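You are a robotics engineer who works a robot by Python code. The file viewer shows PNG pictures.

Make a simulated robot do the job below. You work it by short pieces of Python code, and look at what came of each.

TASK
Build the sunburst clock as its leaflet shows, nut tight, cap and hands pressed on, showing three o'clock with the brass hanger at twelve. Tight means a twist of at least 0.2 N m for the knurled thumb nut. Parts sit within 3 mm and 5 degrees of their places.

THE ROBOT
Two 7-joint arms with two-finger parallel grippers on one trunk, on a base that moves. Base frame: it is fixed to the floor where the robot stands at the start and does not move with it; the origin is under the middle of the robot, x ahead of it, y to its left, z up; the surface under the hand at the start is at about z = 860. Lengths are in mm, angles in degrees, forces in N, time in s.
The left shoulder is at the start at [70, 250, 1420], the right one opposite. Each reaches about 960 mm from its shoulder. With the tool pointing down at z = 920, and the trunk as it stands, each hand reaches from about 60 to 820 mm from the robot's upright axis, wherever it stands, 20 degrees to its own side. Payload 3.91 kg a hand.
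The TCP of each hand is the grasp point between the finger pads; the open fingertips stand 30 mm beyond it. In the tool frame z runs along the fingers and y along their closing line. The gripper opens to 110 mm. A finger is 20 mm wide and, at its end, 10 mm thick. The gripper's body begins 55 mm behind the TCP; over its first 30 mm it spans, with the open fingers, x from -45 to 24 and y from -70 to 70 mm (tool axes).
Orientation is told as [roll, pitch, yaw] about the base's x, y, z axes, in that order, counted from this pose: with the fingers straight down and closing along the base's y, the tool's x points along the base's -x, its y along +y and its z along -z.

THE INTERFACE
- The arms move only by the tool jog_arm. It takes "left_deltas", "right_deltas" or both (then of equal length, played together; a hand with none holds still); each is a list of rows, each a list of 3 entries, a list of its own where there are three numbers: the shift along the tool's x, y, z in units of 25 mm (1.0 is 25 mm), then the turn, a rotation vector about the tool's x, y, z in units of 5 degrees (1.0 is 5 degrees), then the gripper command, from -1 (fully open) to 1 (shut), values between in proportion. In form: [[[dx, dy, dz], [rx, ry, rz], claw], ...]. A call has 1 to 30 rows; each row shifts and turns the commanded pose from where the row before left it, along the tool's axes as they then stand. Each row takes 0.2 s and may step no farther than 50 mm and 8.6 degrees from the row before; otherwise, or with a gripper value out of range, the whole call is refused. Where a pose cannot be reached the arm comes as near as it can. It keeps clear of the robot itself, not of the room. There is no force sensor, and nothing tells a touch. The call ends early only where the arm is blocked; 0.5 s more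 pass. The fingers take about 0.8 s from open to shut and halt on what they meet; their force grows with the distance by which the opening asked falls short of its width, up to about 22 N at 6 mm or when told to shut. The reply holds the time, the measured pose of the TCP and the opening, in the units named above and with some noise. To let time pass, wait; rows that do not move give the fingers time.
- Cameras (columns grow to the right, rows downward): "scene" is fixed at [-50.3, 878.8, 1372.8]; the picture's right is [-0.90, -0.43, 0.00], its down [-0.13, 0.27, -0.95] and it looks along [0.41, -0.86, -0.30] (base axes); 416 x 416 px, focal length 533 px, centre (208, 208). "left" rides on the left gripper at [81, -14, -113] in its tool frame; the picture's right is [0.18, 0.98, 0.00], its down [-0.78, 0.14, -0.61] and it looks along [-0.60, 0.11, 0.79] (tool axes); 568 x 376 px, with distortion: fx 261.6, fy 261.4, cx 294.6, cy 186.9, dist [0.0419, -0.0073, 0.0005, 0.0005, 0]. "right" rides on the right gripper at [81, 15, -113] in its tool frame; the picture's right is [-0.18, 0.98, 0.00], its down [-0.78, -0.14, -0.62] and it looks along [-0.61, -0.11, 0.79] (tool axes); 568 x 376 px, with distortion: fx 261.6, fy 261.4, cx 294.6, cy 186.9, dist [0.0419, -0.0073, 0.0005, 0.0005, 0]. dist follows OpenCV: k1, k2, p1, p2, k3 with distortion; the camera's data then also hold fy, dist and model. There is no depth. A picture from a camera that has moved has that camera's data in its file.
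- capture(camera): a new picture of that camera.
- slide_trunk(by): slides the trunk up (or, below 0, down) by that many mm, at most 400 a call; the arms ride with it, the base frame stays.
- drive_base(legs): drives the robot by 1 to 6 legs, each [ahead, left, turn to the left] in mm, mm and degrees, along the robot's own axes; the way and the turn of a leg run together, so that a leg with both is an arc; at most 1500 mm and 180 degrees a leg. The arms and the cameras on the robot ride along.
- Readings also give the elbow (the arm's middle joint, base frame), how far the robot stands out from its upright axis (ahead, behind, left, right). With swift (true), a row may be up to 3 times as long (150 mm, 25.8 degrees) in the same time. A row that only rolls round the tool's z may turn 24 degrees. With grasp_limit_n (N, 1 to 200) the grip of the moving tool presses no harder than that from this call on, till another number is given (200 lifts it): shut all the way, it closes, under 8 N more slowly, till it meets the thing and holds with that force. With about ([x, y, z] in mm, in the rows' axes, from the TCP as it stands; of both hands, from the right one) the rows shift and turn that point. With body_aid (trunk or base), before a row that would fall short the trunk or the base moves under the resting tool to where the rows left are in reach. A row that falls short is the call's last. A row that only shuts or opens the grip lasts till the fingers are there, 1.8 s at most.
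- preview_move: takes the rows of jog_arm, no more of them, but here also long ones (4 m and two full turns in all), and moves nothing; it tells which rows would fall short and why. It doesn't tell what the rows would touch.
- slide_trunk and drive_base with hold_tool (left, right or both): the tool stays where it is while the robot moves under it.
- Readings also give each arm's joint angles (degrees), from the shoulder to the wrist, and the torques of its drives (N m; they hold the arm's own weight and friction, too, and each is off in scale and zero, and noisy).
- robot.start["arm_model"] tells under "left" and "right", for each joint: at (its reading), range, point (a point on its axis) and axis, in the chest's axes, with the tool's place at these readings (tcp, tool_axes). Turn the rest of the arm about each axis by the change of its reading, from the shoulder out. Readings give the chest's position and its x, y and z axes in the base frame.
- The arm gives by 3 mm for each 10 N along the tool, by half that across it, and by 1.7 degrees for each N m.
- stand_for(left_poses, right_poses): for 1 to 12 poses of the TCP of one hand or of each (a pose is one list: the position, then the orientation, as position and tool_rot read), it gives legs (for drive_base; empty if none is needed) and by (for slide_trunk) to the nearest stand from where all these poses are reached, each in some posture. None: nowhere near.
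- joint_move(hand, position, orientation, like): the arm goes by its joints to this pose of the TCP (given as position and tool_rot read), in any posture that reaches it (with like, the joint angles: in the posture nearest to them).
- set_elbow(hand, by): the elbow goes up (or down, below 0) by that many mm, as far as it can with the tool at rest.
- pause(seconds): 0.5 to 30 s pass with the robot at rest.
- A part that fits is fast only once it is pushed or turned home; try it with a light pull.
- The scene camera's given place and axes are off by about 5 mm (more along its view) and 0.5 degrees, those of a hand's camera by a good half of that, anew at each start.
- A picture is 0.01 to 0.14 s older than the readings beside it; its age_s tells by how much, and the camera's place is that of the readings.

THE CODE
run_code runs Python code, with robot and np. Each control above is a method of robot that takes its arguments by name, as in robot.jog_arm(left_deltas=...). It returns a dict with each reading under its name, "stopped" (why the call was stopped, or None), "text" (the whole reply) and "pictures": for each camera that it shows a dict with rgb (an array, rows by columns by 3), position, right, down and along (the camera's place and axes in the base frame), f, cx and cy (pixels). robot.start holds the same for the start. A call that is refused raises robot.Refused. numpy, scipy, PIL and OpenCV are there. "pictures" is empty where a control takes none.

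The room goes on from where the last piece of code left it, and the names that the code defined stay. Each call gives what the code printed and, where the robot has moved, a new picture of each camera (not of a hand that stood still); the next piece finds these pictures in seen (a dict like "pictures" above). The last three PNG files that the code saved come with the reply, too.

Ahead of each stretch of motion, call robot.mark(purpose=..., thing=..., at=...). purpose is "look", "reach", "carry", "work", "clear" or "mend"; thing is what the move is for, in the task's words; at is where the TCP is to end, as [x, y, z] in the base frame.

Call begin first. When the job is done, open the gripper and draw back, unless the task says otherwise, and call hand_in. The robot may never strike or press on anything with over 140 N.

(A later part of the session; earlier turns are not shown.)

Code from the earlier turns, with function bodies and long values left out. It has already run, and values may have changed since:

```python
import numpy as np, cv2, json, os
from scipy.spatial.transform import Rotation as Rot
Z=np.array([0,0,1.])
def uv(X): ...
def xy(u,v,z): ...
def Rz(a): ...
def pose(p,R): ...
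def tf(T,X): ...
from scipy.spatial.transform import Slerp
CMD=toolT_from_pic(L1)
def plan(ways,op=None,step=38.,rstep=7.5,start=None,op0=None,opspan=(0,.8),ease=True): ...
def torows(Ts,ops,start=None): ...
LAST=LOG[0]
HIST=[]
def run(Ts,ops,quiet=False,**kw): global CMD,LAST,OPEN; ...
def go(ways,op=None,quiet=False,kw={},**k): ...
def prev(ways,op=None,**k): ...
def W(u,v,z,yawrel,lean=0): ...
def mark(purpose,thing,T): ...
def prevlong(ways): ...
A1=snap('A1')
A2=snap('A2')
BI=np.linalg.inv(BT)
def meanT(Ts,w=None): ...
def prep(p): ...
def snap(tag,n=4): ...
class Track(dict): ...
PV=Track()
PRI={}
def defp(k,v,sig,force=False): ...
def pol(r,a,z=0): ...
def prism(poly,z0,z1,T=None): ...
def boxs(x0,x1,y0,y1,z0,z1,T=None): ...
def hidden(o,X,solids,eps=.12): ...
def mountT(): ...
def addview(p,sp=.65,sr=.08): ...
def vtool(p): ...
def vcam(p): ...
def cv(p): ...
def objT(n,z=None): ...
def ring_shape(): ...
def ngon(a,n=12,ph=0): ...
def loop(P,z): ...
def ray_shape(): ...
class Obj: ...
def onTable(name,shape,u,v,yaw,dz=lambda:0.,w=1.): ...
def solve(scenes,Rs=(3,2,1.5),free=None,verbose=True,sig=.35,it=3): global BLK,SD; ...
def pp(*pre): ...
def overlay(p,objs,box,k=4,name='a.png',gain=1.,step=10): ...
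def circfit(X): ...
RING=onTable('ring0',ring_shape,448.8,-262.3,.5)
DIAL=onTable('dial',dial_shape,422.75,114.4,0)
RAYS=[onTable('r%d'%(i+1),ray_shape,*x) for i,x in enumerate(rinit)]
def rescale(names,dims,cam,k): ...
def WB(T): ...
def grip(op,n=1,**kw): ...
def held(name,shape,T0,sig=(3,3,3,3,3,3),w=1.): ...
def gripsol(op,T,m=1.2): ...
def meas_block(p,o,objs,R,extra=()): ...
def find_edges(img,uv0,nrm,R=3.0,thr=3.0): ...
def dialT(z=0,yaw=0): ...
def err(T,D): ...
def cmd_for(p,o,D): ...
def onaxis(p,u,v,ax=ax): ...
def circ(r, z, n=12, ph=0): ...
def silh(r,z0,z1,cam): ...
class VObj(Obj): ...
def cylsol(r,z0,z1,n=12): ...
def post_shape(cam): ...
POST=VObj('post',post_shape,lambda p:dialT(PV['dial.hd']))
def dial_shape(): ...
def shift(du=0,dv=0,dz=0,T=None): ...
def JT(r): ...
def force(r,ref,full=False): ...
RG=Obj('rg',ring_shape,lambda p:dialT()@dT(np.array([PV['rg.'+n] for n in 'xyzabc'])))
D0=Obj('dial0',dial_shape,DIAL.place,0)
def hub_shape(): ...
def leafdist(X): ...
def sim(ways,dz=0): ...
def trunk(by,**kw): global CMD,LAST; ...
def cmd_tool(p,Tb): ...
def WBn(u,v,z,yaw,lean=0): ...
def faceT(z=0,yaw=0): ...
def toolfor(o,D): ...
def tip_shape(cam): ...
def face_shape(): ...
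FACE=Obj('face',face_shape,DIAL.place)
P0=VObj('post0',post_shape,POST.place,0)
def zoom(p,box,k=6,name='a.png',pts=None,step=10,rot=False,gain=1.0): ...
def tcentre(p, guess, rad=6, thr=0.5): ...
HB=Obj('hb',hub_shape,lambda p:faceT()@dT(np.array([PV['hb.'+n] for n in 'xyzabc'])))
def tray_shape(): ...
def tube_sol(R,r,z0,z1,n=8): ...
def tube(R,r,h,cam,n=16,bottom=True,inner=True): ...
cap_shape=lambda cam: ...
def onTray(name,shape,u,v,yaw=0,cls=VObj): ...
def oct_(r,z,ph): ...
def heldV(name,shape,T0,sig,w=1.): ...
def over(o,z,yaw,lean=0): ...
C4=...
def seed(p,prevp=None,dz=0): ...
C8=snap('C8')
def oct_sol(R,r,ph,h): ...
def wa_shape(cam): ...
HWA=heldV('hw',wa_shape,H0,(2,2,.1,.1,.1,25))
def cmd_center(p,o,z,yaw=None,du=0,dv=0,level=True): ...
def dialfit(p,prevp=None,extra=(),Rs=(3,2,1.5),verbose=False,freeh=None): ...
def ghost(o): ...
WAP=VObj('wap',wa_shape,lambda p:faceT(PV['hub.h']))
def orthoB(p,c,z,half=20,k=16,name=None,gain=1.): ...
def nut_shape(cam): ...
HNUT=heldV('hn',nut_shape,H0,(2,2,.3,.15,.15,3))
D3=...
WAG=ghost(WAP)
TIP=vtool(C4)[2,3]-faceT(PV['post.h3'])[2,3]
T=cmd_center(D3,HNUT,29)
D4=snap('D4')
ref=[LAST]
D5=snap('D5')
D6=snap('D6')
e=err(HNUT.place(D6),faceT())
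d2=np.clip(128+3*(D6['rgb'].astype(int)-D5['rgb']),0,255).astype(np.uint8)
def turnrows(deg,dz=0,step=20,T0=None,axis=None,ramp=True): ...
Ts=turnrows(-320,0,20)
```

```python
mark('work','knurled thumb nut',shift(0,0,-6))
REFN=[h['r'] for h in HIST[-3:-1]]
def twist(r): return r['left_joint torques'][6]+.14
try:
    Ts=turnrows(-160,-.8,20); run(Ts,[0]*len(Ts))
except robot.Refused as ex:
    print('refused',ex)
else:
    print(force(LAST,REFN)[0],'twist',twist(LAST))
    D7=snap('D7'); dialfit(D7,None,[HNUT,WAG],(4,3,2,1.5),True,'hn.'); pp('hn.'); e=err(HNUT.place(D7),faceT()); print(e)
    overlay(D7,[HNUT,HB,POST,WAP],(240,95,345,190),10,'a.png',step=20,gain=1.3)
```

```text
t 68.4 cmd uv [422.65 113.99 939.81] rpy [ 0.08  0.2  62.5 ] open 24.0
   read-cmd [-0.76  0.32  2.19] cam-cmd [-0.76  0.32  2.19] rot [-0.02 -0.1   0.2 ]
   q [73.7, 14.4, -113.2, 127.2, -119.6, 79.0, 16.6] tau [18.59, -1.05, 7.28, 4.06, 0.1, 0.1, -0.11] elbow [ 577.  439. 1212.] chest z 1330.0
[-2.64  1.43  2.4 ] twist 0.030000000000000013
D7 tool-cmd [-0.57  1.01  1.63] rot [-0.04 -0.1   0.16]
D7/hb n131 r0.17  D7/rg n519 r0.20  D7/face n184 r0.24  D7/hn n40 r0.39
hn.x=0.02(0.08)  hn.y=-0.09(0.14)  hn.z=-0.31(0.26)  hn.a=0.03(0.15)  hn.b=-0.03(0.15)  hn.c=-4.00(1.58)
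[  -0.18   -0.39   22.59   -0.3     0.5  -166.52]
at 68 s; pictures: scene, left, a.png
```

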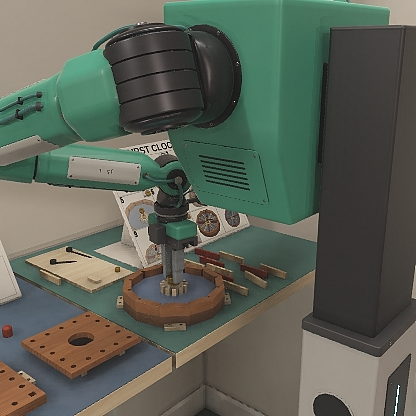

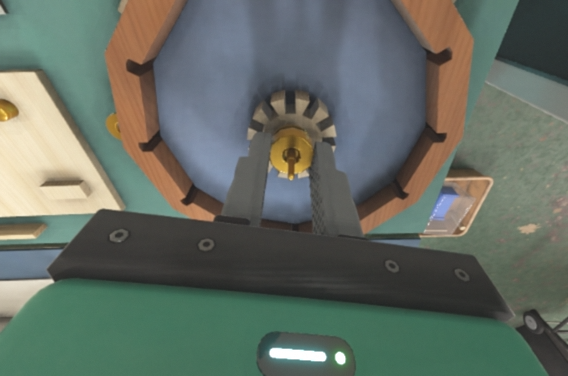

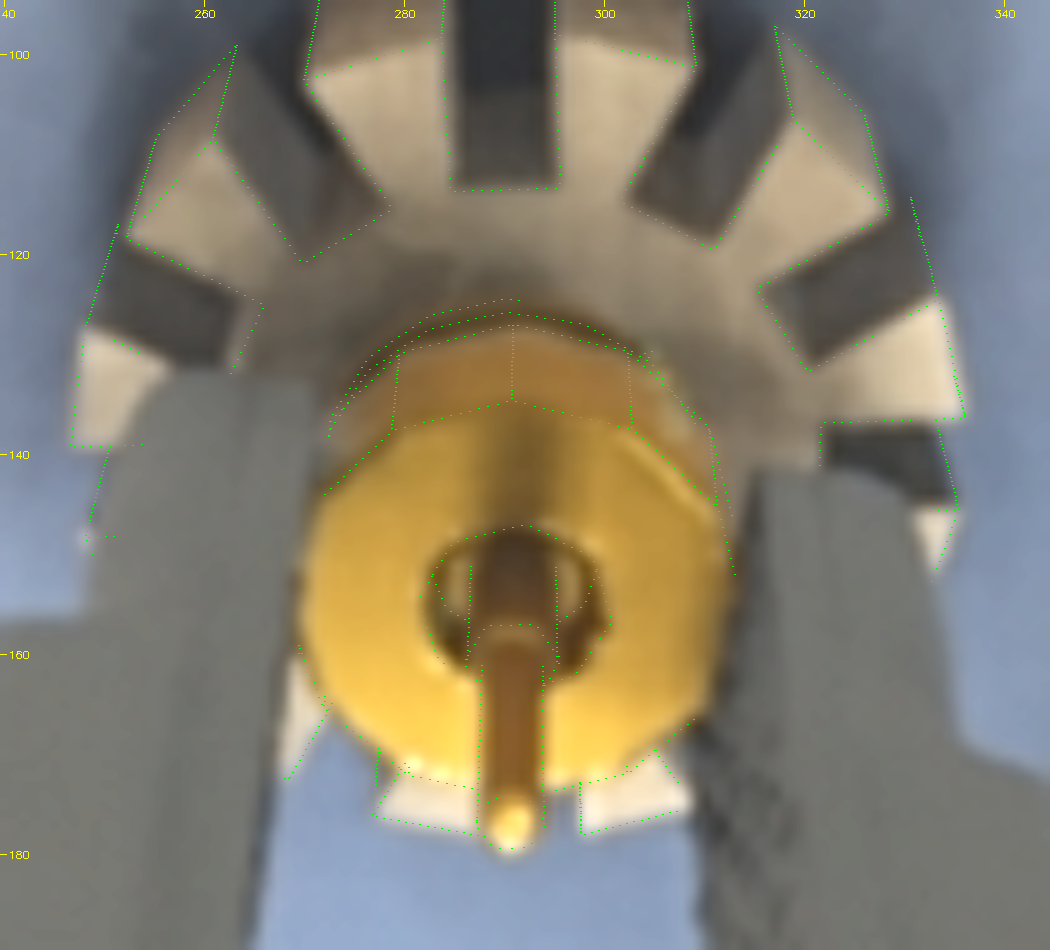

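```python
def pv(Ts,op=0): return robot.preview_move(left_deltas=torows(Ts,[op]*len(Ts)))['text']
for d in (-170,-140):
    Ts=turnrows(d,d/360*1.5,22); t_=pv(Ts); print(d,t_)
    if 'every row' in t_: break
run(Ts,[0]*len(Ts)); TOTAL=160-d
print(force(LAST,REFN)[0],'twist',twist(LAST))
D8=snap('D8'); dialfit(D8,None,[HNUT,WAG],(4,3,2,1.5),True,'hn.'); pp('hn.'); e=err(HNUT.place(D8),faceT()); print(e, 'tool z',vtool(D8)[2,3]-faceT()[2,3], vtool(D7)[2,3]-faceT()[2,3], vtool(D6)[2,3]-faceT()[2,3])
overlay(D8,[HNUT,HB,POST,WAP],(240,95,345,190),10,'a.png',step=20,gain=1.3);
```

```text
-170 every row is in reach
t 70.5 cmd uv [422.18 112.03 939.1 ] rpy [   0.08    0.2  -107.5 ] open 24.0
   read-cmd [0.17 0.63 1.4 ] cam-cmd [0.17 0.63 1.4 ] rot [ 0.08 -0.   -0.1 ]
   q [99.8, -4.2, -135.1, 126.7, -112.6, 48.2, -136.5] tau [20.1, 1.44, 6.16, 1.56, 0.13, 0.48, -0.16] elbow [ 599.  313. 1384.] chest z 1331.8
[-6.21  1.81  2.14] twist -0.01999999999999999
D8 tool-cmd [-0.17  0.49  1.39] rot [ 0.12 -0.04 -0.03]
D8/hb n139 r0.19  D8/rg n502 r0.15  D8/face n172 r0.23  D8/hn n47 r0.41
hn.x=0.10(0.09)  hn.y=-0.28(0.14)  hn.z=-0.17(0.26)  hn.a=0.07(0.15)  hn.b=0.02(0.15)  hn.c=-4.84(1.18)
[ 0.25 -0.05 21.97 -0.17  0.05 22.83] tool z 55.67182032636606 56.43213326375201 57.085171416227126
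at 70 s; pictures: scene, left, a.png
```

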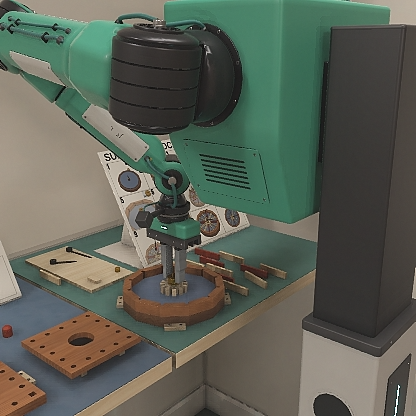

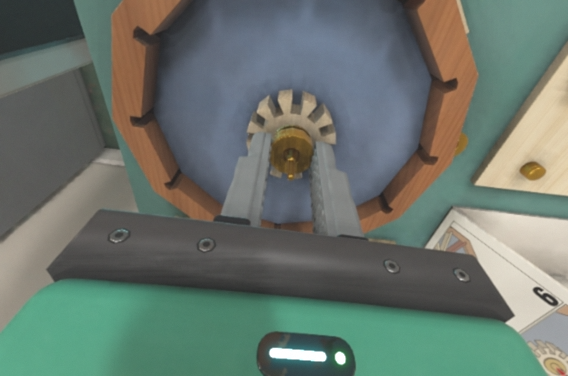

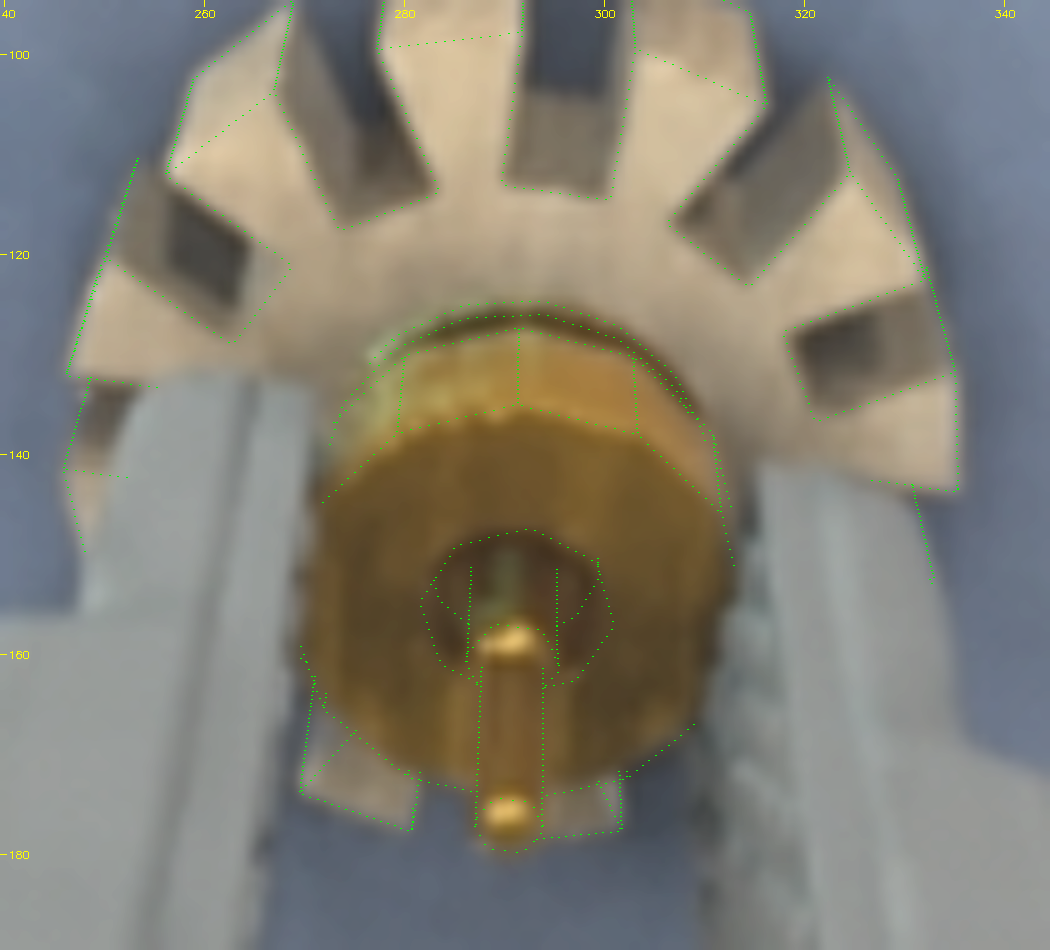

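```python
NAX=tf(CMD,HNUT.rel()[:3,3]); print(uv(NAX))
def windback(deg=330):
    grip(33,quiet=True); Ts=turnrows(deg,0,23,axis=NAX); t_=pv(Ts,33)
    if 'every row' not in t_: print(t_); return False
    run(Ts,[33]*len(Ts)); grip(0,quiet=True); print('   regrip',LAST['left_opening']); return True
def stroke(deg):
    global TOTAL
    Ts=turnrows(-deg,-deg/360*1.5,22,axis=NAX); t_=pv(Ts)
    if 'every row' not in t_: print(t_); return False
    run(Ts,[0]*len(Ts)); TOTAL+=deg; print('   total',TOTAL,'twist',round(twist(LAST),2)); return True
ok=windback()
if ok:
    D9=snap('D9',3); dialfit(D9,None,[HNUT,WAG],(4,3,2,1.5),True,'hn.'); print(err(HNUT.place(D9),faceT()),'tool z',vtool(D9)[2,3]-faceT()[2,3])
    overlay(D9,[HNUT,HB,POST,WAP],(240,95,345,190),10,'b.png',step=20,gain=1.3)
    ok=23<LAST['left_opening']<26 and stroke(330)
    D10=snap('D10',3); dialfit(D10,None,[HNUT,WAG],(4,3,2,1.5),True,'hn.'); print(err(HNUT.place(D10),faceT()),'tool z',vtool(D10)[2,3]-faceT()[2,3])
    overlay(D10,[HNUT,HB,POST,WAP],(240,95,345,190),10,'a.png',step=20,gain=1.3)
```

```text
[422.48 112.89 905.41]
t 75.5 cmd uv [421.79 112.3  939.1 ] rpy [   0.08    0.2  -137.5 ] open 33.4
   read-cmd [-1.12  1.56  1.1 ] cam-cmd [-1.12  1.56  1.1 ] rot [-0.02 -0.2  -0.4 ]
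   q [41.7, 19.3, -85.4, 126.8, -135.1, 105.5, 157.4] tau [14.17, -2.27, 6.32, 8.16, 0.22, 0.18, -0.2] elbow [ 461.  472. 1046.] chest z 1331.4
   regrip 25.9
D9 tool-cmd [-1.1   1.35  0.55] rot [ 0.11 -0.21  0.07]
D9/hb n140 r0.15  D9/rg n505 r0.23  D9/face n168 r0.57  D9/hn n49 r0.44
[-0.17 -0.47 20.64 -0.51  0.05 -9.27] tool z 53.72331728240624
t 79.8 cmd uv [422.18 112.03 937.73] rpy [   0.08    0.2  -107.5 ] open 24.2
   read-cmd [-0.08  0.05 -0.53] cam-cmd [-0.08  0.05 -0.53] rot [0.08 0.1  0.3 ]
   q [99.3, -4.6, -135.5, 126.3, -113.1, 48.1, -136.3] tau [20.74, 1.78, 6.68, 1.7, 0.08, 0.41, -0.15] elbow [ 601.  314. 1382.] chest z 1333.0
   total 660 twist -0.01
D10 tool-cmd [-0.01  0.4  -0.3 ] rot [0.09 0.03 0.27]
D10/hb n148 r0.17  D10/rg n507 r0.19  D10/face n176 r0.21  D10/hn n46 r0.46
[ 0.23 -1.1  18.64 -0.16  0.01 28.92] tool z 52.05721257509367
at 80 s; pictures: scene, left, b.png, a.png
```

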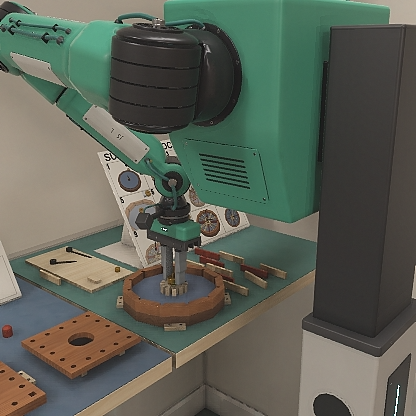

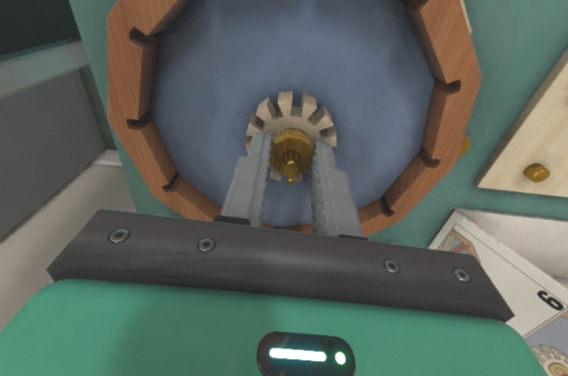

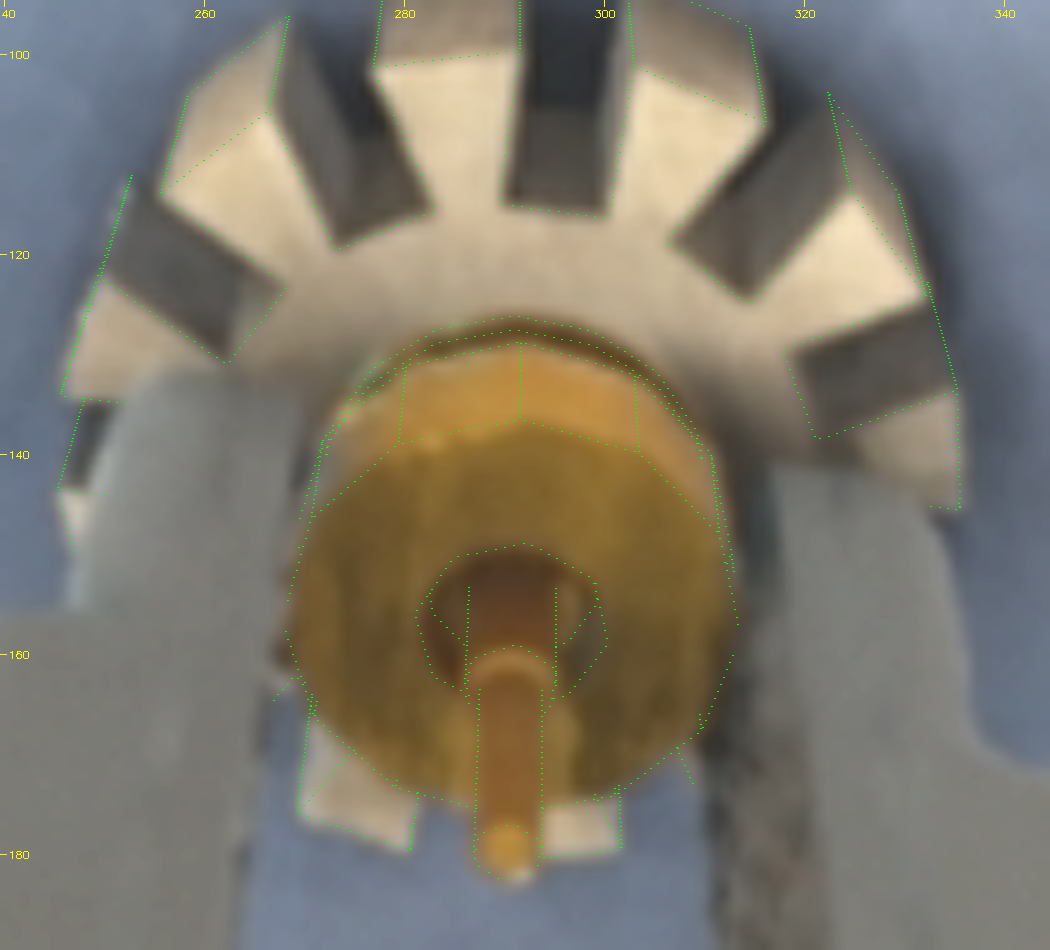

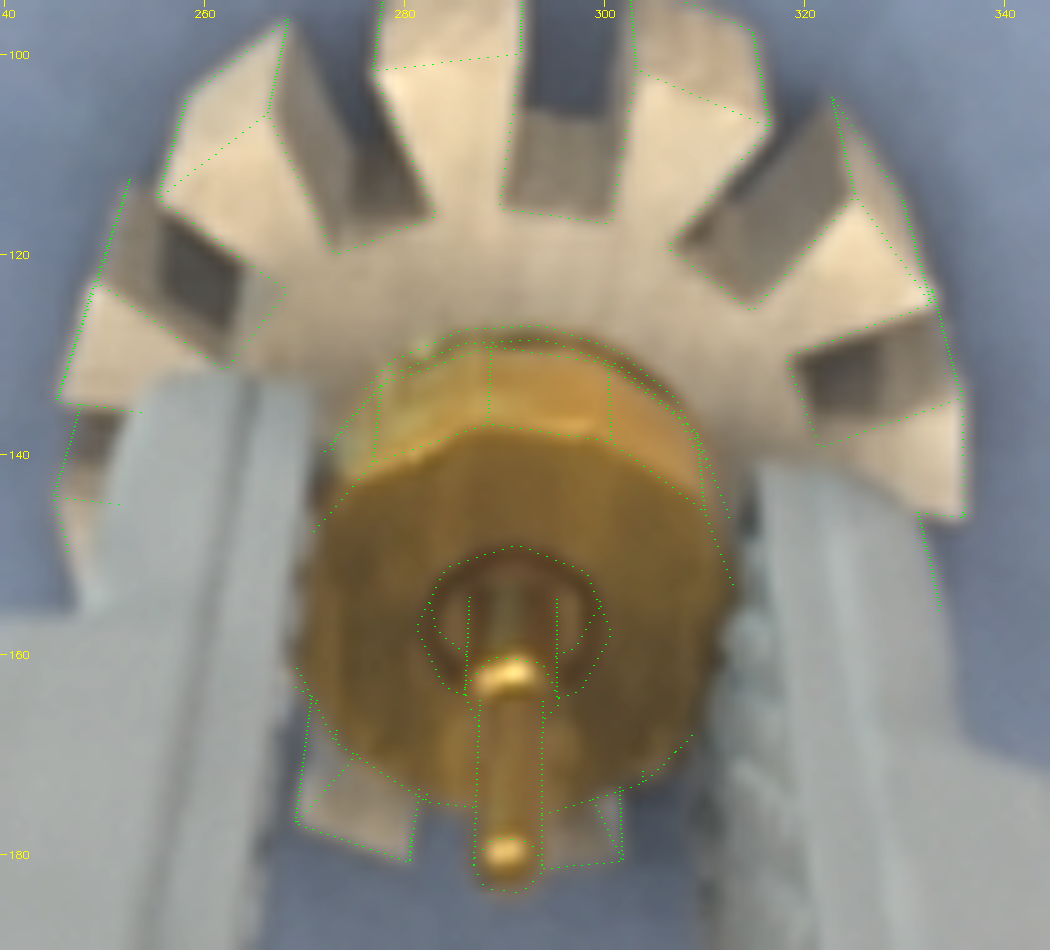

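```python
defp('np.z',21,3,True); defp('np.c',0,30,True)
NUTP=VObj('np',nut_shape,lambda p:faceT(PV['np.z'],PV['np.c']))
def nutfit(p,z0,c0):
    PV['np.z']=z0; PV['np.c']=c0; PRI['np.z']=(z0,3); PRI['np.c']=(c0,30)
    solve([(p,[NUTP,WAG])],(3,2,1.5),free=lambda n:n[:3]=='np.',verbose=False); print(p['tag'],'nut z %.2f (%.2f) yaw %.1f'%(PV['np.z'],SD['np.z'],PV['np.c']),'tip',round(vtool(p)[2,3]-TIP-faceT()[2,3],2))
nutfit(D6,23.6,-6); nutfit(D8,22,23); nutfit(D9,22,-7); nutfit(D10,20.6,25)
overlay(D10,[NUTP,WAP],(255,115,330,190),12,'a.png',step=20,gain=1.3);
```

```text
D6 nut z 22.91 (0.09) yaw -12.5 tip 25.24
D8 nut z 21.94 (0.10) yaw 20.9 tip 23.83
D9 nut z 21.51 (0.09) yaw -11.1 tip 21.88
D10 nut z 20.48 (0.10) yaw 29.6 tip 20.21
at 80 s; pictures: a.png
```

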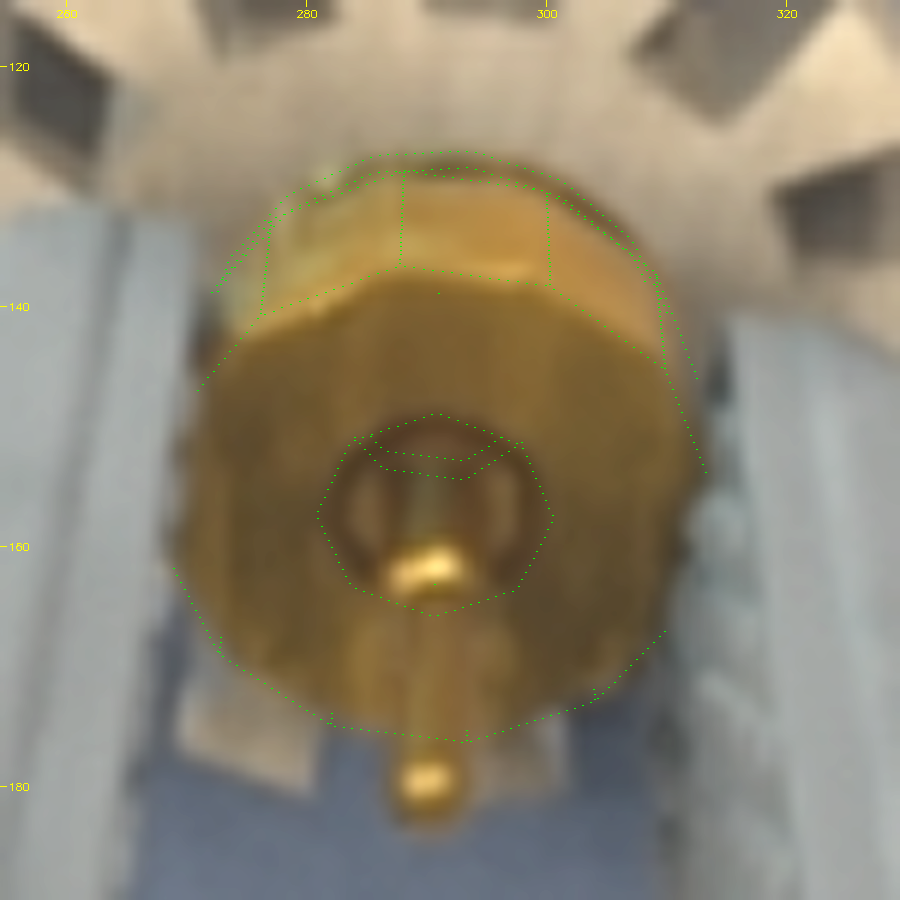

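```python
def windback(deg=330,dz=0):
    grip(33,quiet=True); Ts=turnrows(deg,dz,23,axis=NAX); t_=pv(Ts,33)
    if 'every row' not in t_: print(t_); return False
    run(Ts,[33]*len(Ts),quiet=True); grip(0,quiet=True); print('   regrip',LAST['left_opening'],'twist',round(twist(LAST),2)); return True
if windback(330,1.8) and stroke(330):
    D11=snap('D11',3); dialfit(D11,None,[ghost(NUTP),WAG],(4,3,2,1.5),True); nutfit(D11,19,PV['np.c']-330+360)
    overlay(D11,[NUTP,HB,WAP],(240,95,345,190),10,'a.png',step=20,gain=1.3)
```

```text
regrip 26.1 twist -0.08
t 88.2 cmd uv [422.18 112.03 938.15] rpy [   0.08    0.2  -107.5 ] open 25.0
   read-cmd [-0.1  -0.27 -0.15] cam-cmd [-0.1  -0.27 -0.15] rot [-0.12 -0.2   0.3 ]
   q [99.7, -4.6, -135.5, 126.6, -113.5, 47.8, -135.9] tau [19.52, 2.69, 5.41, 3.1, 0.37, 0.68, -0.05] elbow [ 600.  314. 1383.] chest z 1329.7
   total 990 twist 0.09
D11 tool-cmd [-0.26 -0.22 -0.61] rot [-0.07 -0.23  0.26]
D11/hb n150 r0.19  D11/rg n510 r0.17  D11/face n180 r0.16
D11 nut z 19.31 (0.11) yaw 65.6 tip 20.07
at 88 s; pictures: scene, a.png
```

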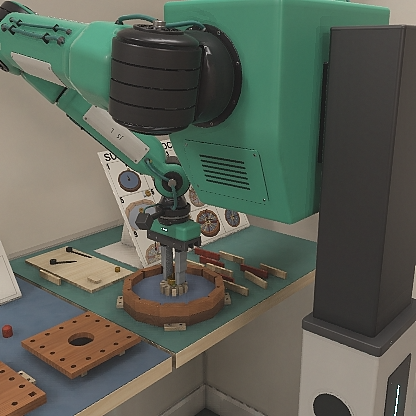

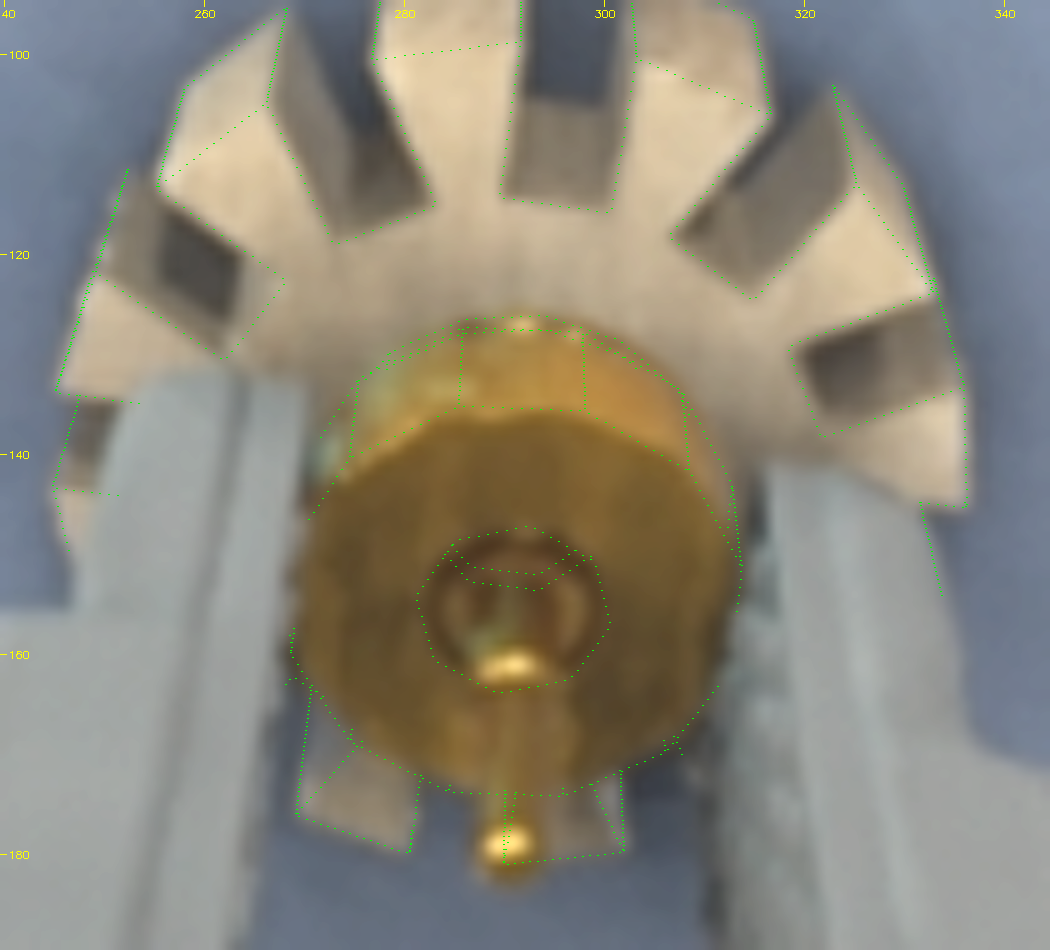

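```python
def tq(): return LAST['left_joint torques'][6]
ok=windback(337,.4)
for d in (150,90,90):
    if not ok or twist(LAST)<-.12: break
    ok=stroke(d)
D12=snap('D12',3); dialfit(D12,None,[ghost(NUTP),WAG],(4,3,2,1.5),True); nutfit(D12,18.2,5.6)
overlay(D12,[NUTP,HB,WAP],(240,95,345,190),10,'a.png',step=20,gain=1.3);
```

```text
regrip 25.8 twist -0.01
t 95.3 cmd uv [422.68 113.79 937.93] rpy [ 0.08  0.2  79.5 ] open 25.8
   read-cmd [-0.99  1.29 -0.33] cam-cmd [-0.99  1.29 -0.33] rot [-0.02 -0.4   0.2 ]
   q [70.8, 15.2, -111.4, 126.6, -121.0, 81.4, 32.2] tau [19.01, -2.77, 9.24, 5.21, -0.02, -0.69, -0.2] elbow [ 572.  446. 1195.] chest z 1331.1
   total 1140 twist -0.06
t 97.0 cmd uv [423.38 112.7  937.55] rpy [  0.08   0.2  -10.5 ] open 25.8
   read-cmd [-0.22  0.81  0.05] cam-cmd [-0.22  0.81  0.05] rot [-0.22  0.1   0.  ]
   q [85.6, 7.6, -123.7, 126.5, -115.6, 66.2, -49.2] tau [18.89, -1.72, 8.88, 3.93, 0.28, -0.39, -0.2] elbow [ 602.  399. 1289.] chest z 1327.8
   total 1230 twist -0.06
t 98.7 cmd uv [422.29 112.   937.18] rpy [   0.08    0.2  -100.5 ] open 25.8
   read-cmd [-0.67  1.08 -0.18] cam-cmd [-0.67  1.08 -0.18] rot [0.08 0.3  0.  ]
   q [99.3, -3.9, -134.6, 126.6, -112.3, 49.3, -129.9] tau [20.19, 1.76, 6.85, 1.15, 0.19, 0.48, -0.2] elbow [ 601.  318. 1377.] chest z 1326.8
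   total 1320 twist -0.06
D12 tool-cmd [ 0.18  0.64 -0.72] rot [ 0.06  0.33 -0.01]
D12/hb n147 r0.17  D12/rg n517 r0.15  D12/face n175 r0.16
D12 nut z 17.74 (0.11) yaw 10.0 tip 19.59
at 99 s; pictures: scene, left, a.png
```

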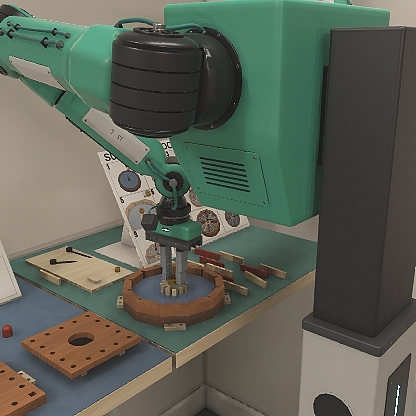

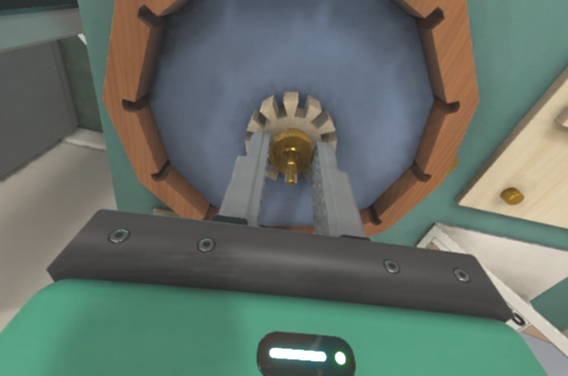

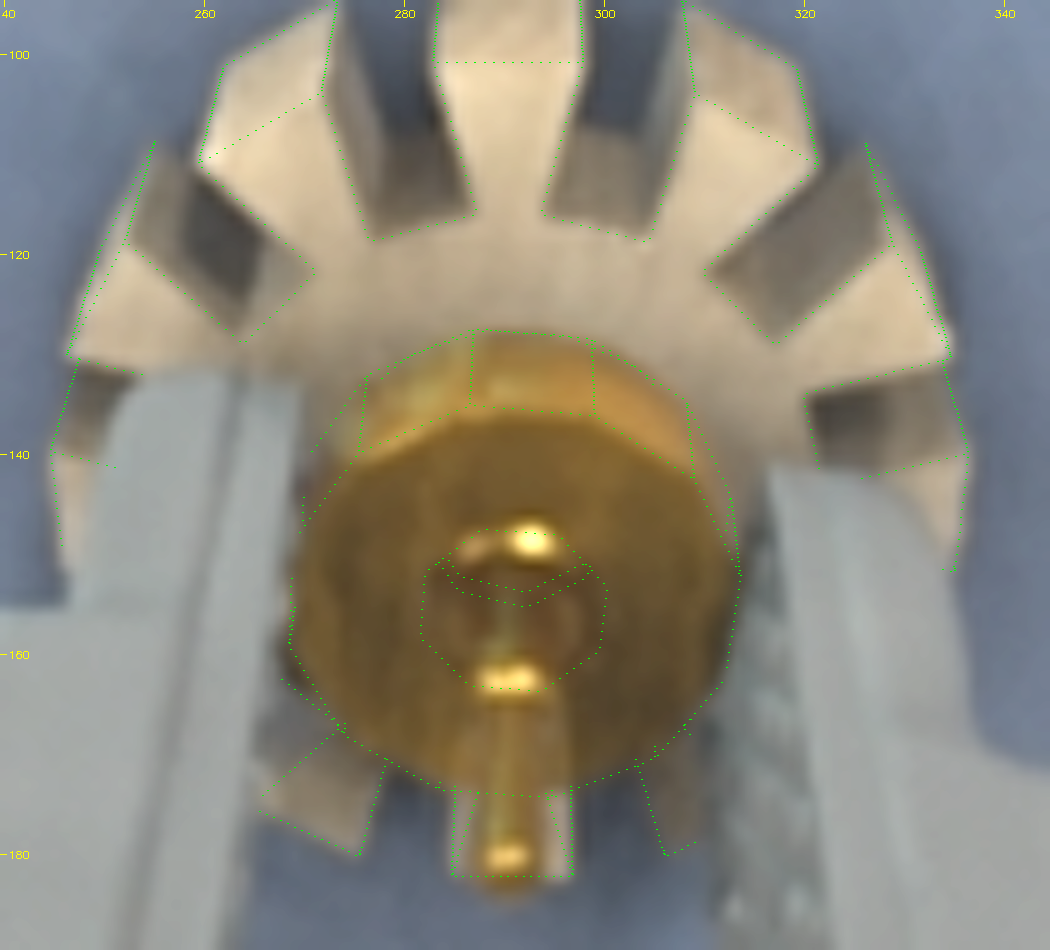

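```python
ok=windback(210,.2)
for d in (45,35,30,30,30):
    if not ok or twist(LAST)<-.16: break
    ok=stroke(d)
D13=snap('D13',3); dialfit(D13,None,[ghost(NUTP),WAG],(4,3,2,1.5),True,'hb.'); pp('hb.'); nutfit(D13,17.5,(10-(TOTAL-1320)+15)%30-15)
overlay(D13,[NUTP,HB,WAP],(240,95,345,190),10,'a.png',step=20,gain=1.3);
```

```text
regrip 25.9 twist -0.05
t 103.6 cmd uv [422.9  113.71 937.19] rpy [ 0.08  0.2  64.5 ] open 25.9
   read-cmd [-1.87  0.36 -1.09] cam-cmd [-1.87  0.36 -1.09] rot [-0.22  0.1   0.2 ]
   q [73.3, 14.4, -113.5, 126.7, -120.0, 78.6, 18.5] tau [18.89, -1.11, 7.26, 4.09, 0.17, 0.13, -0.15] elbow [ 577.  439. 1209.] chest z 1328.7
   total 1365 twist -0.01
t 104.5 cmd uv [423.29 113.32 937.05] rpy [ 0.08  0.2  29.5 ] open 25.7
   read-cmd [-2.11  0.58 -1.05] cam-cmd [-2.11  0.58 -1.05] rot [-0.32  0.1   0.1 ]
   q [79.2, 11.5, -118.6, 126.5, -117.8, 72.6, -13.0] tau [19.51, -1.04, 7.65, 3.9, 0.09, 0.13, -0.14] elbow [ 591.  422. 1246.] chest z 1329.1
   total 1400 twist 0.0
t 105.6 cmd uv [423.4  112.86 936.92] rpy [ 0.08  0.2  -0.5 ] open 25.7
   read-cmd [-2.07  0.87 -1.22] cam-cmd [-2.07  0.87 -1.22] rot [-0.12  0.3   0.3 ]
   q [83.6, 8.9, -122.4, 126.3, -116.1, 67.8, -41.0] tau [20.56, -1.23, 8.39, 2.01, -0.15, 0.01, -0.21] elbow [ 599.  405. 1274.] chest z 1329.1
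   total 1430 twist -0.07
t 106.7 cmd uv [423.26 112.41 936.8 ] rpy [  0.08   0.2  -30.5 ] open 25.1
   read-cmd [-0.01  2.27 -0.8 ] cam-cmd [-0.01  2.27 -0.8 ] rot [-0.02  0.1   0.  ]
   q [88.5, 5.4, -126.6, 126.3, -114.9, 62.2, -67.3] tau [19.53, -0.23, 8.64, 4.29, 0.09, -0.5, -0.07] elbow [ 605.  381. 1307.] chest z 1330.2
   total 1460 twist 0.07
t 107.6 cmd uv [422.91 112.08 936.67] rpy [  0.08   0.2  -60.5 ] open 24.2
   read-cmd [-0.62  1.19 -1.17] cam-cmd [-0.62  1.19 -1.17] rot [-0.31  0.3  -0.9 ]
   q [92.5, 1.8, -129.9, 126.1, -113.7, 57.5, -93.7] tau [19.34, -1.62, 8.54, 3.16, -0.19, -0.91, -0.63] elbow [ 603.  359. 1336.] chest z 1330.2
   total 1490 twist -0.49
D13 tool-cmd [-0.06  0.8  -0.3 ] rot [-0.23  0.3  -0.88]
D13/hb n146 r0.12  D13/rg n510 r0.20  D13/face n180 r0.20
hb.x=-0.16(0.07)  hb.y=0.02(0.07)  hb.z=0.03(0.09)  hb.a=0.03(0.16)  hb.b=-0.03(0.15)  hb.c=-0.12(0.09)
D13 nut z 17.43 (0.10) yaw -14.4 tip 18.87
at 108 s; pictures: scene, left, a.png
```

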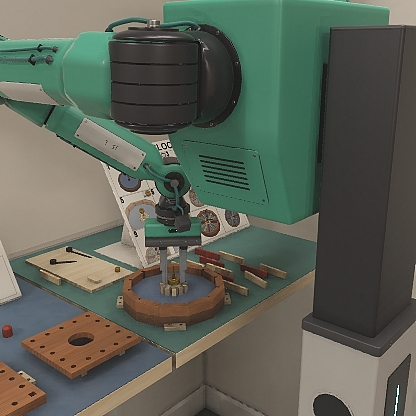

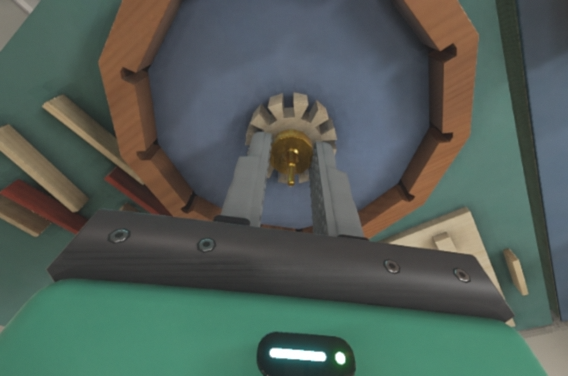

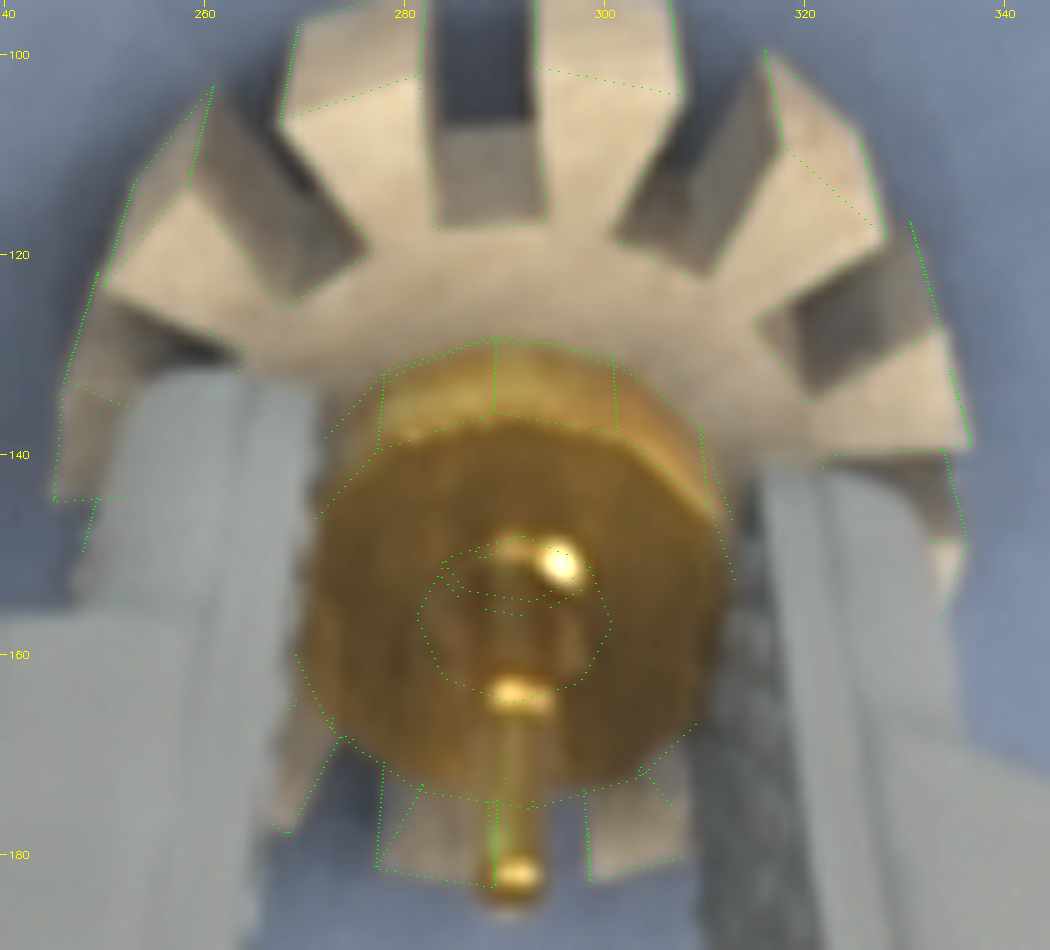

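```python
mark('clear','knurled thumb nut',shift(0,0,90))
grip(36,quiet=True); print('twist',twist(LAST))
D14=snap('D14',3); dialfit(D14,None,[ghost(NUTP),WAG],(3,2,1.5),True,'hb.'); pp('hb.'); nutfit(D14,17.4,PV['np.c'])
trunk(90)
E0=snap('E0'); dialfit(E0,None,[ghost(NUTP),WAG],(4,3,2,1.5),True)
def rayG(n,dx=0,z=None,flip=False):
    y=PV[n+'.yaw']; c=np.array([PV[n+'.u'],PV[n+'.v'],0])+pol(dx,y)
    return W(c[0],c[1],PV['zt']+TIP+2.8 if z is None else z,y+(180 if flip else 0))
for n in ['r7','r4','r9','r3','r8','r10','r11','r5']:
    G=rayG(n); print(n,prevlong([shift(0,0,60,G),G])[:230])
overlay(E0,[RG,HB,NUTP]+RAYS[:11],(0,0,568,250),2.6,'a.png',step=40);
```

```text
twist -0.03
D14 tool-cmd [-0.21 -1.34 -2.05] rot [-0.07  0.2  -0.03]
D14/hb n165 r0.13  D14/rg n501 r0.23  D14/face n177 r0.18
hb.x=-0.14(0.07)  hb.y=0.02(0.06)  hb.z=0.05(0.09)  hb.a=-0.02(0.15)  hb.b=-0.05(0.15)  hb.c=-0.11(0.08)
D14 nut z 17.44 (0.11) yaw -16.8 tip 18.66
trunk None 1329.7 -> 1417.6 read-cmd [ 1.97 -0.28 -1.57] right [ 620.34 -229.67 1160.  ]
E0 tool-cmd [ 2.06  0.31 -1.7 ] rot [-0.06  0.21  0.1 ]
E0/hb n120 r0.11  E0/rg n374 r0.19  E0/face n135 r0.30
r7 every row is in reach
r4 every row is in reach
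r9 every row is in reach
r3 every row is in reach
r8 every row is in reach
r10 every row is in reach
r11 left hand would fall short: row 1, 2 (row 1: the arm would meet the robot's body; short by 16.0 mm and 2.0 degrees; no clear posture reaches the last pose from here; it does with the base -100.0 mm ahead and 0.0 to the left; it do
r5 every row is in reach
at 110 s; pictures: scene, right, left, a.png
```

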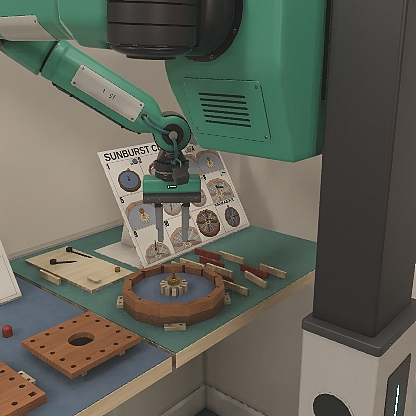

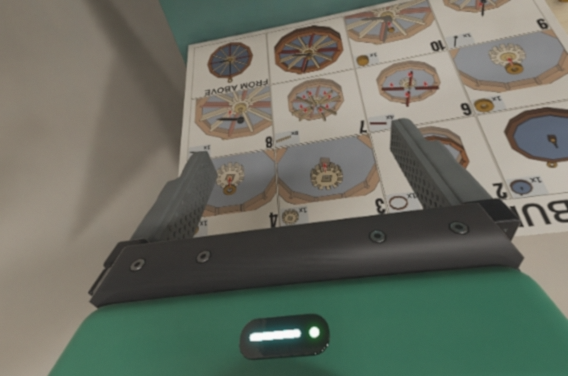

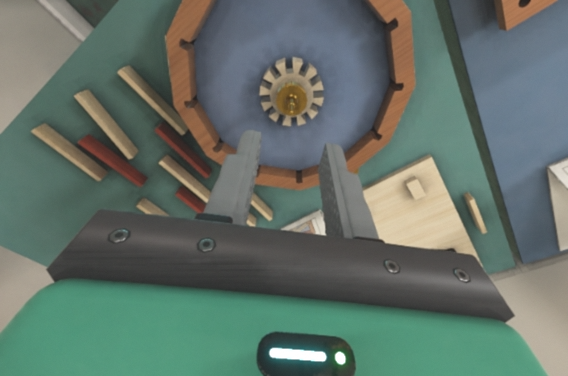

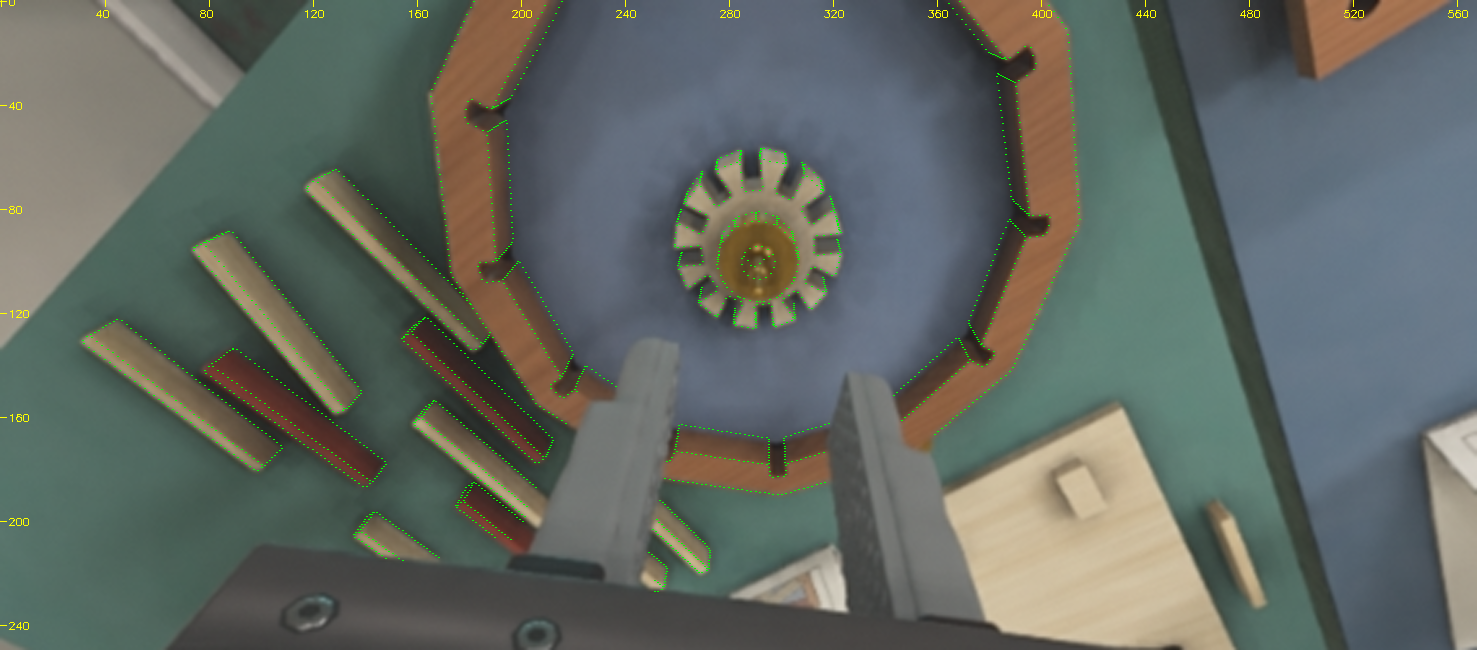

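```python
NG=ghost(NUTP)
SCD=[(A1,[DIAL,RING]+RAYS[:11]),(A2,[RING]+RAYS[7:11]),(C8,[ghost(HWA),RG,FACE,P0]+RAYS[:11]),(D11,[NG,RG,FACE]),(D12,[NG,HB,RG,FACE]),(D13,[NG,HB,RG,FACE]+RAYS[:11]),(D14,[NG,HB,RG,FACE]+RAYS[:11]),(E0,[NG,HB,RG,FACE]+RAYS[:11]),(D3,[ghost(HNUT),WAG,RG,FACE]+RAYS[:11])]
fr=lambda n:not(n[0]=='m' or n.startswith('pad') or n.startswith('dial') or n.startswith('ring'))
solve(SCD,(2,1.5),free=fr,verbose=False); pp('zt','rg.','hb.','hub.','ray.'); pp('r1','r2','r3','r4','r5','r6','r7','r8','r9')
print('E0 err',vtool(E0)[:3,3]-uv(E0['cmd'][:3,3]))
CMD[:3,3]+=xy(*(vtool(E0)[:3,3]-uv(E0['cmd'][:3,3])))*.7
ONTAB={o.name:o for o in RAYS}; PLACED={}
def yawof(T): x=(BI@T)[:3,0]; return np.degrees(np.arctan2(-x[1],-x[0]))
def travel(T1,lift,drop,half,start=None):
    """way poses: straight up, over at a height that clears ring or shaft, straight down to T1"""
    T0=CMD if start is None else start; a=uv(T0[:3,3]); b=uv(T1[:3,3]); c=faceT()[:3,3]
    y0=yawof(T0); dy=(yawof(T1)-y0+180)%360-180; zf=faceT()[2,3]
    A=shift(0,0,lift,T0); B=shift(0,0,drop,T1); S=Slerp([0,1],Rot.from_matrix([T0[:3,:3],T1[:3,:3]]))
    fs=np.linspace(0,1,41); P=a[None,:2]*(1-fs[:,None])+b[None,:2]*fs[:,None]; need=[]
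    for f,q in zip(fs,P):
        d=pol(1,y0+dy*f)[:2]; w=c[:2]-q; dist_=np.linalg.norm(w-np.clip(w@d,-half,half)*d)
        need.append(dist_<(18 if half>20 else 30))
    need=np.array(need); zlow=zf+16+TIP+16; zhigh=zf+54+TIP+13
    def mid(f,z): return pose(xy(*(a[:2]*(1-f)+b[:2]*f),z),S(f).as_matrix())
    if need.any():
        f0=max(fs[need].min()-.03,.04); f1=min(fs[need].max()+.03,.96); M=[mid(f0,zhigh),mid(f1,zhigh)]
    else: M=[mid(.3,max(zlow,A[2,3]*.7+B[2,3]*.3)+2),mid(.7,max(zlow,A[2,3]*.3+B[2,3]*.7)+2)]
    return ([A] if lift else [])+M+[B,T1]
def tablefit(p,extra=(),Rs=(4,3,2,1.5),skip=None,verbose=True):
    addview(p); t=p['tag']+'.'
    objs=[o for n,o in ONTAB.items() if n!=skip]+[RG,D0,HB,NG]+list(PLACED.values())+list(extra)
    solve([(p,objs)],Rs,free=lambda n:n.startswith(t),verbose=verbose)
    print('   ',p['tag'],'actual-cmd',vtool(p)[:3,3]-uv(p['cmd'][:3,3]),'sd',np.array([SD.get(t+n,9) for n in 'xyz']))
G=rayG('r7'); mark('reach','red ray',G)
ways=[W(420,40,1000,-22),shift(0,0,40,G),shift(0,0,16,G),G]
r=prev(ways,13)
if 'every row' in r['text']:
    go(ways,13,step=32,opspan=(0,.6))
    E1=snap('E1'); tablefit(E1); print('ray in tool',tf(np.linalg.inv(vtool(E1)),ONTAB['r7'].place(E1)[:3,3]))
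    overlay(E1,[RG,D0]+RAYS[:11],(100,0,500,250),3.5,'a.png',step=40)
```

```text
zt=857.88(0.22)  ray.L=75.00(0.06)  ray.t=5.57(0.05)  ray.h=15.16(0.06)  rg.x=0.23(0.08)  rg.y=0.22(0.08)  rg.c=-0.15(0.03)  rg.z=-0.21(0.07)  rg.a=0.13(0.03)  rg.b=0.01(0.04)  hub.a=27.84(0.03)  hub.h=15.72(0.14)  hub.sw=6.44(0.03)  hub.rs=19.02(0.04)  hub.q=15.85(0.34)  hb.x=-0.16(0.09)  hb.y=0.20(0.09)  hb.z=0.04(0.09)  hb.a=0.03(0.11)  hb.b=0.02(0.12)  hb.c=-0.16(0.05)
r1.u=514.81(0.12)  r1.v=-13.10(0.12)  r1.yaw=0.01(0.22)  r2.u=512.16(0.12)  r2.v=-42.27(0.13)  r2.yaw=1.64(0.29)  r3.u=530.54(0.19)  r3.v=-116.98(0.14)  r3.yaw=4.68(0.30)  r4.u=484.87(0.14)  r4.v=-81.69(0.12)  r4.yaw=0.07(0.25)  r5.u=469.02(0.21)  r5.v=-137.87(0.14)  r5.yaw=-0.06(0.27)  r6.u=442.87(0.13)  r6.v=-59.29(0.10)  r6.yaw=0.03(0.19)  r7.u=414.17(0.11)  r7.v=-30.13(0.09)  r7.yaw=-1.17(0.18)  r8.u=359.14(0.10)  r8.v=-9.25(0.09)  r8.yaw=-0.98(0.15)  r9.u=377.70(0.12)  r9.v=-107.60(0.12)  r9.yaw=0.99(0.22)  r10.u=347.94(0.10)  r10.v=-72.06(0.10)  r10.yaw=-16.17(0.15)  r11.u=344.71(0.12)  r11.v=-136.21(0.13)  r11.yaw=-3.85(0.21)  r12.u=708.72(0.00)  r12.v=221.19(0.00)  r12.yaw=0.18(0.00)
E0 err [ 0.91  0.67 -1.51]
9 rows: every row is in reach
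t 112.1 cmd uv [414.17 -30.13 892.52] rpy [  0.     0.   -16.67] open 13.1
   read-cmd [0.66 0.41 0.98] cam-cmd [0.66 0.41 0.98] rot [0.1  0.2  0.03]
   q [65.3, -10.0, -123.9, 94.8, -119.5, 65.8, -62.5] tau [18.15, -6.78, 8.91, 4.32, 0.34, 0.29, -0.2] elbow [ 554.  273. 1247.] chest z 1418.2
E1 tool-cmd [0.56 0.76 0.72] rot [0.03 0.15 0.06]
E1/r1 n2 r0.76  E1/r4 n35 r0.29  E1/r5 n69 r0.25  E1/r6 n41 r0.55  E1/r7 n110 r0.66  E1/r8 n183 r0.33  E1/r9 n187 r0.37  E1/r10 n139 r0.51  E1/r11 n117 r0.22  E1/rg n372 r0.24  E1/hb n197 r0.26
    E1 actual-cmd [-0.74  0.81  0.18] sd [0.03 0.03 0.03]
ray in tool [-0.84 -0.96 34.82]
at 112 s; pictures: scene, left, a.png
```

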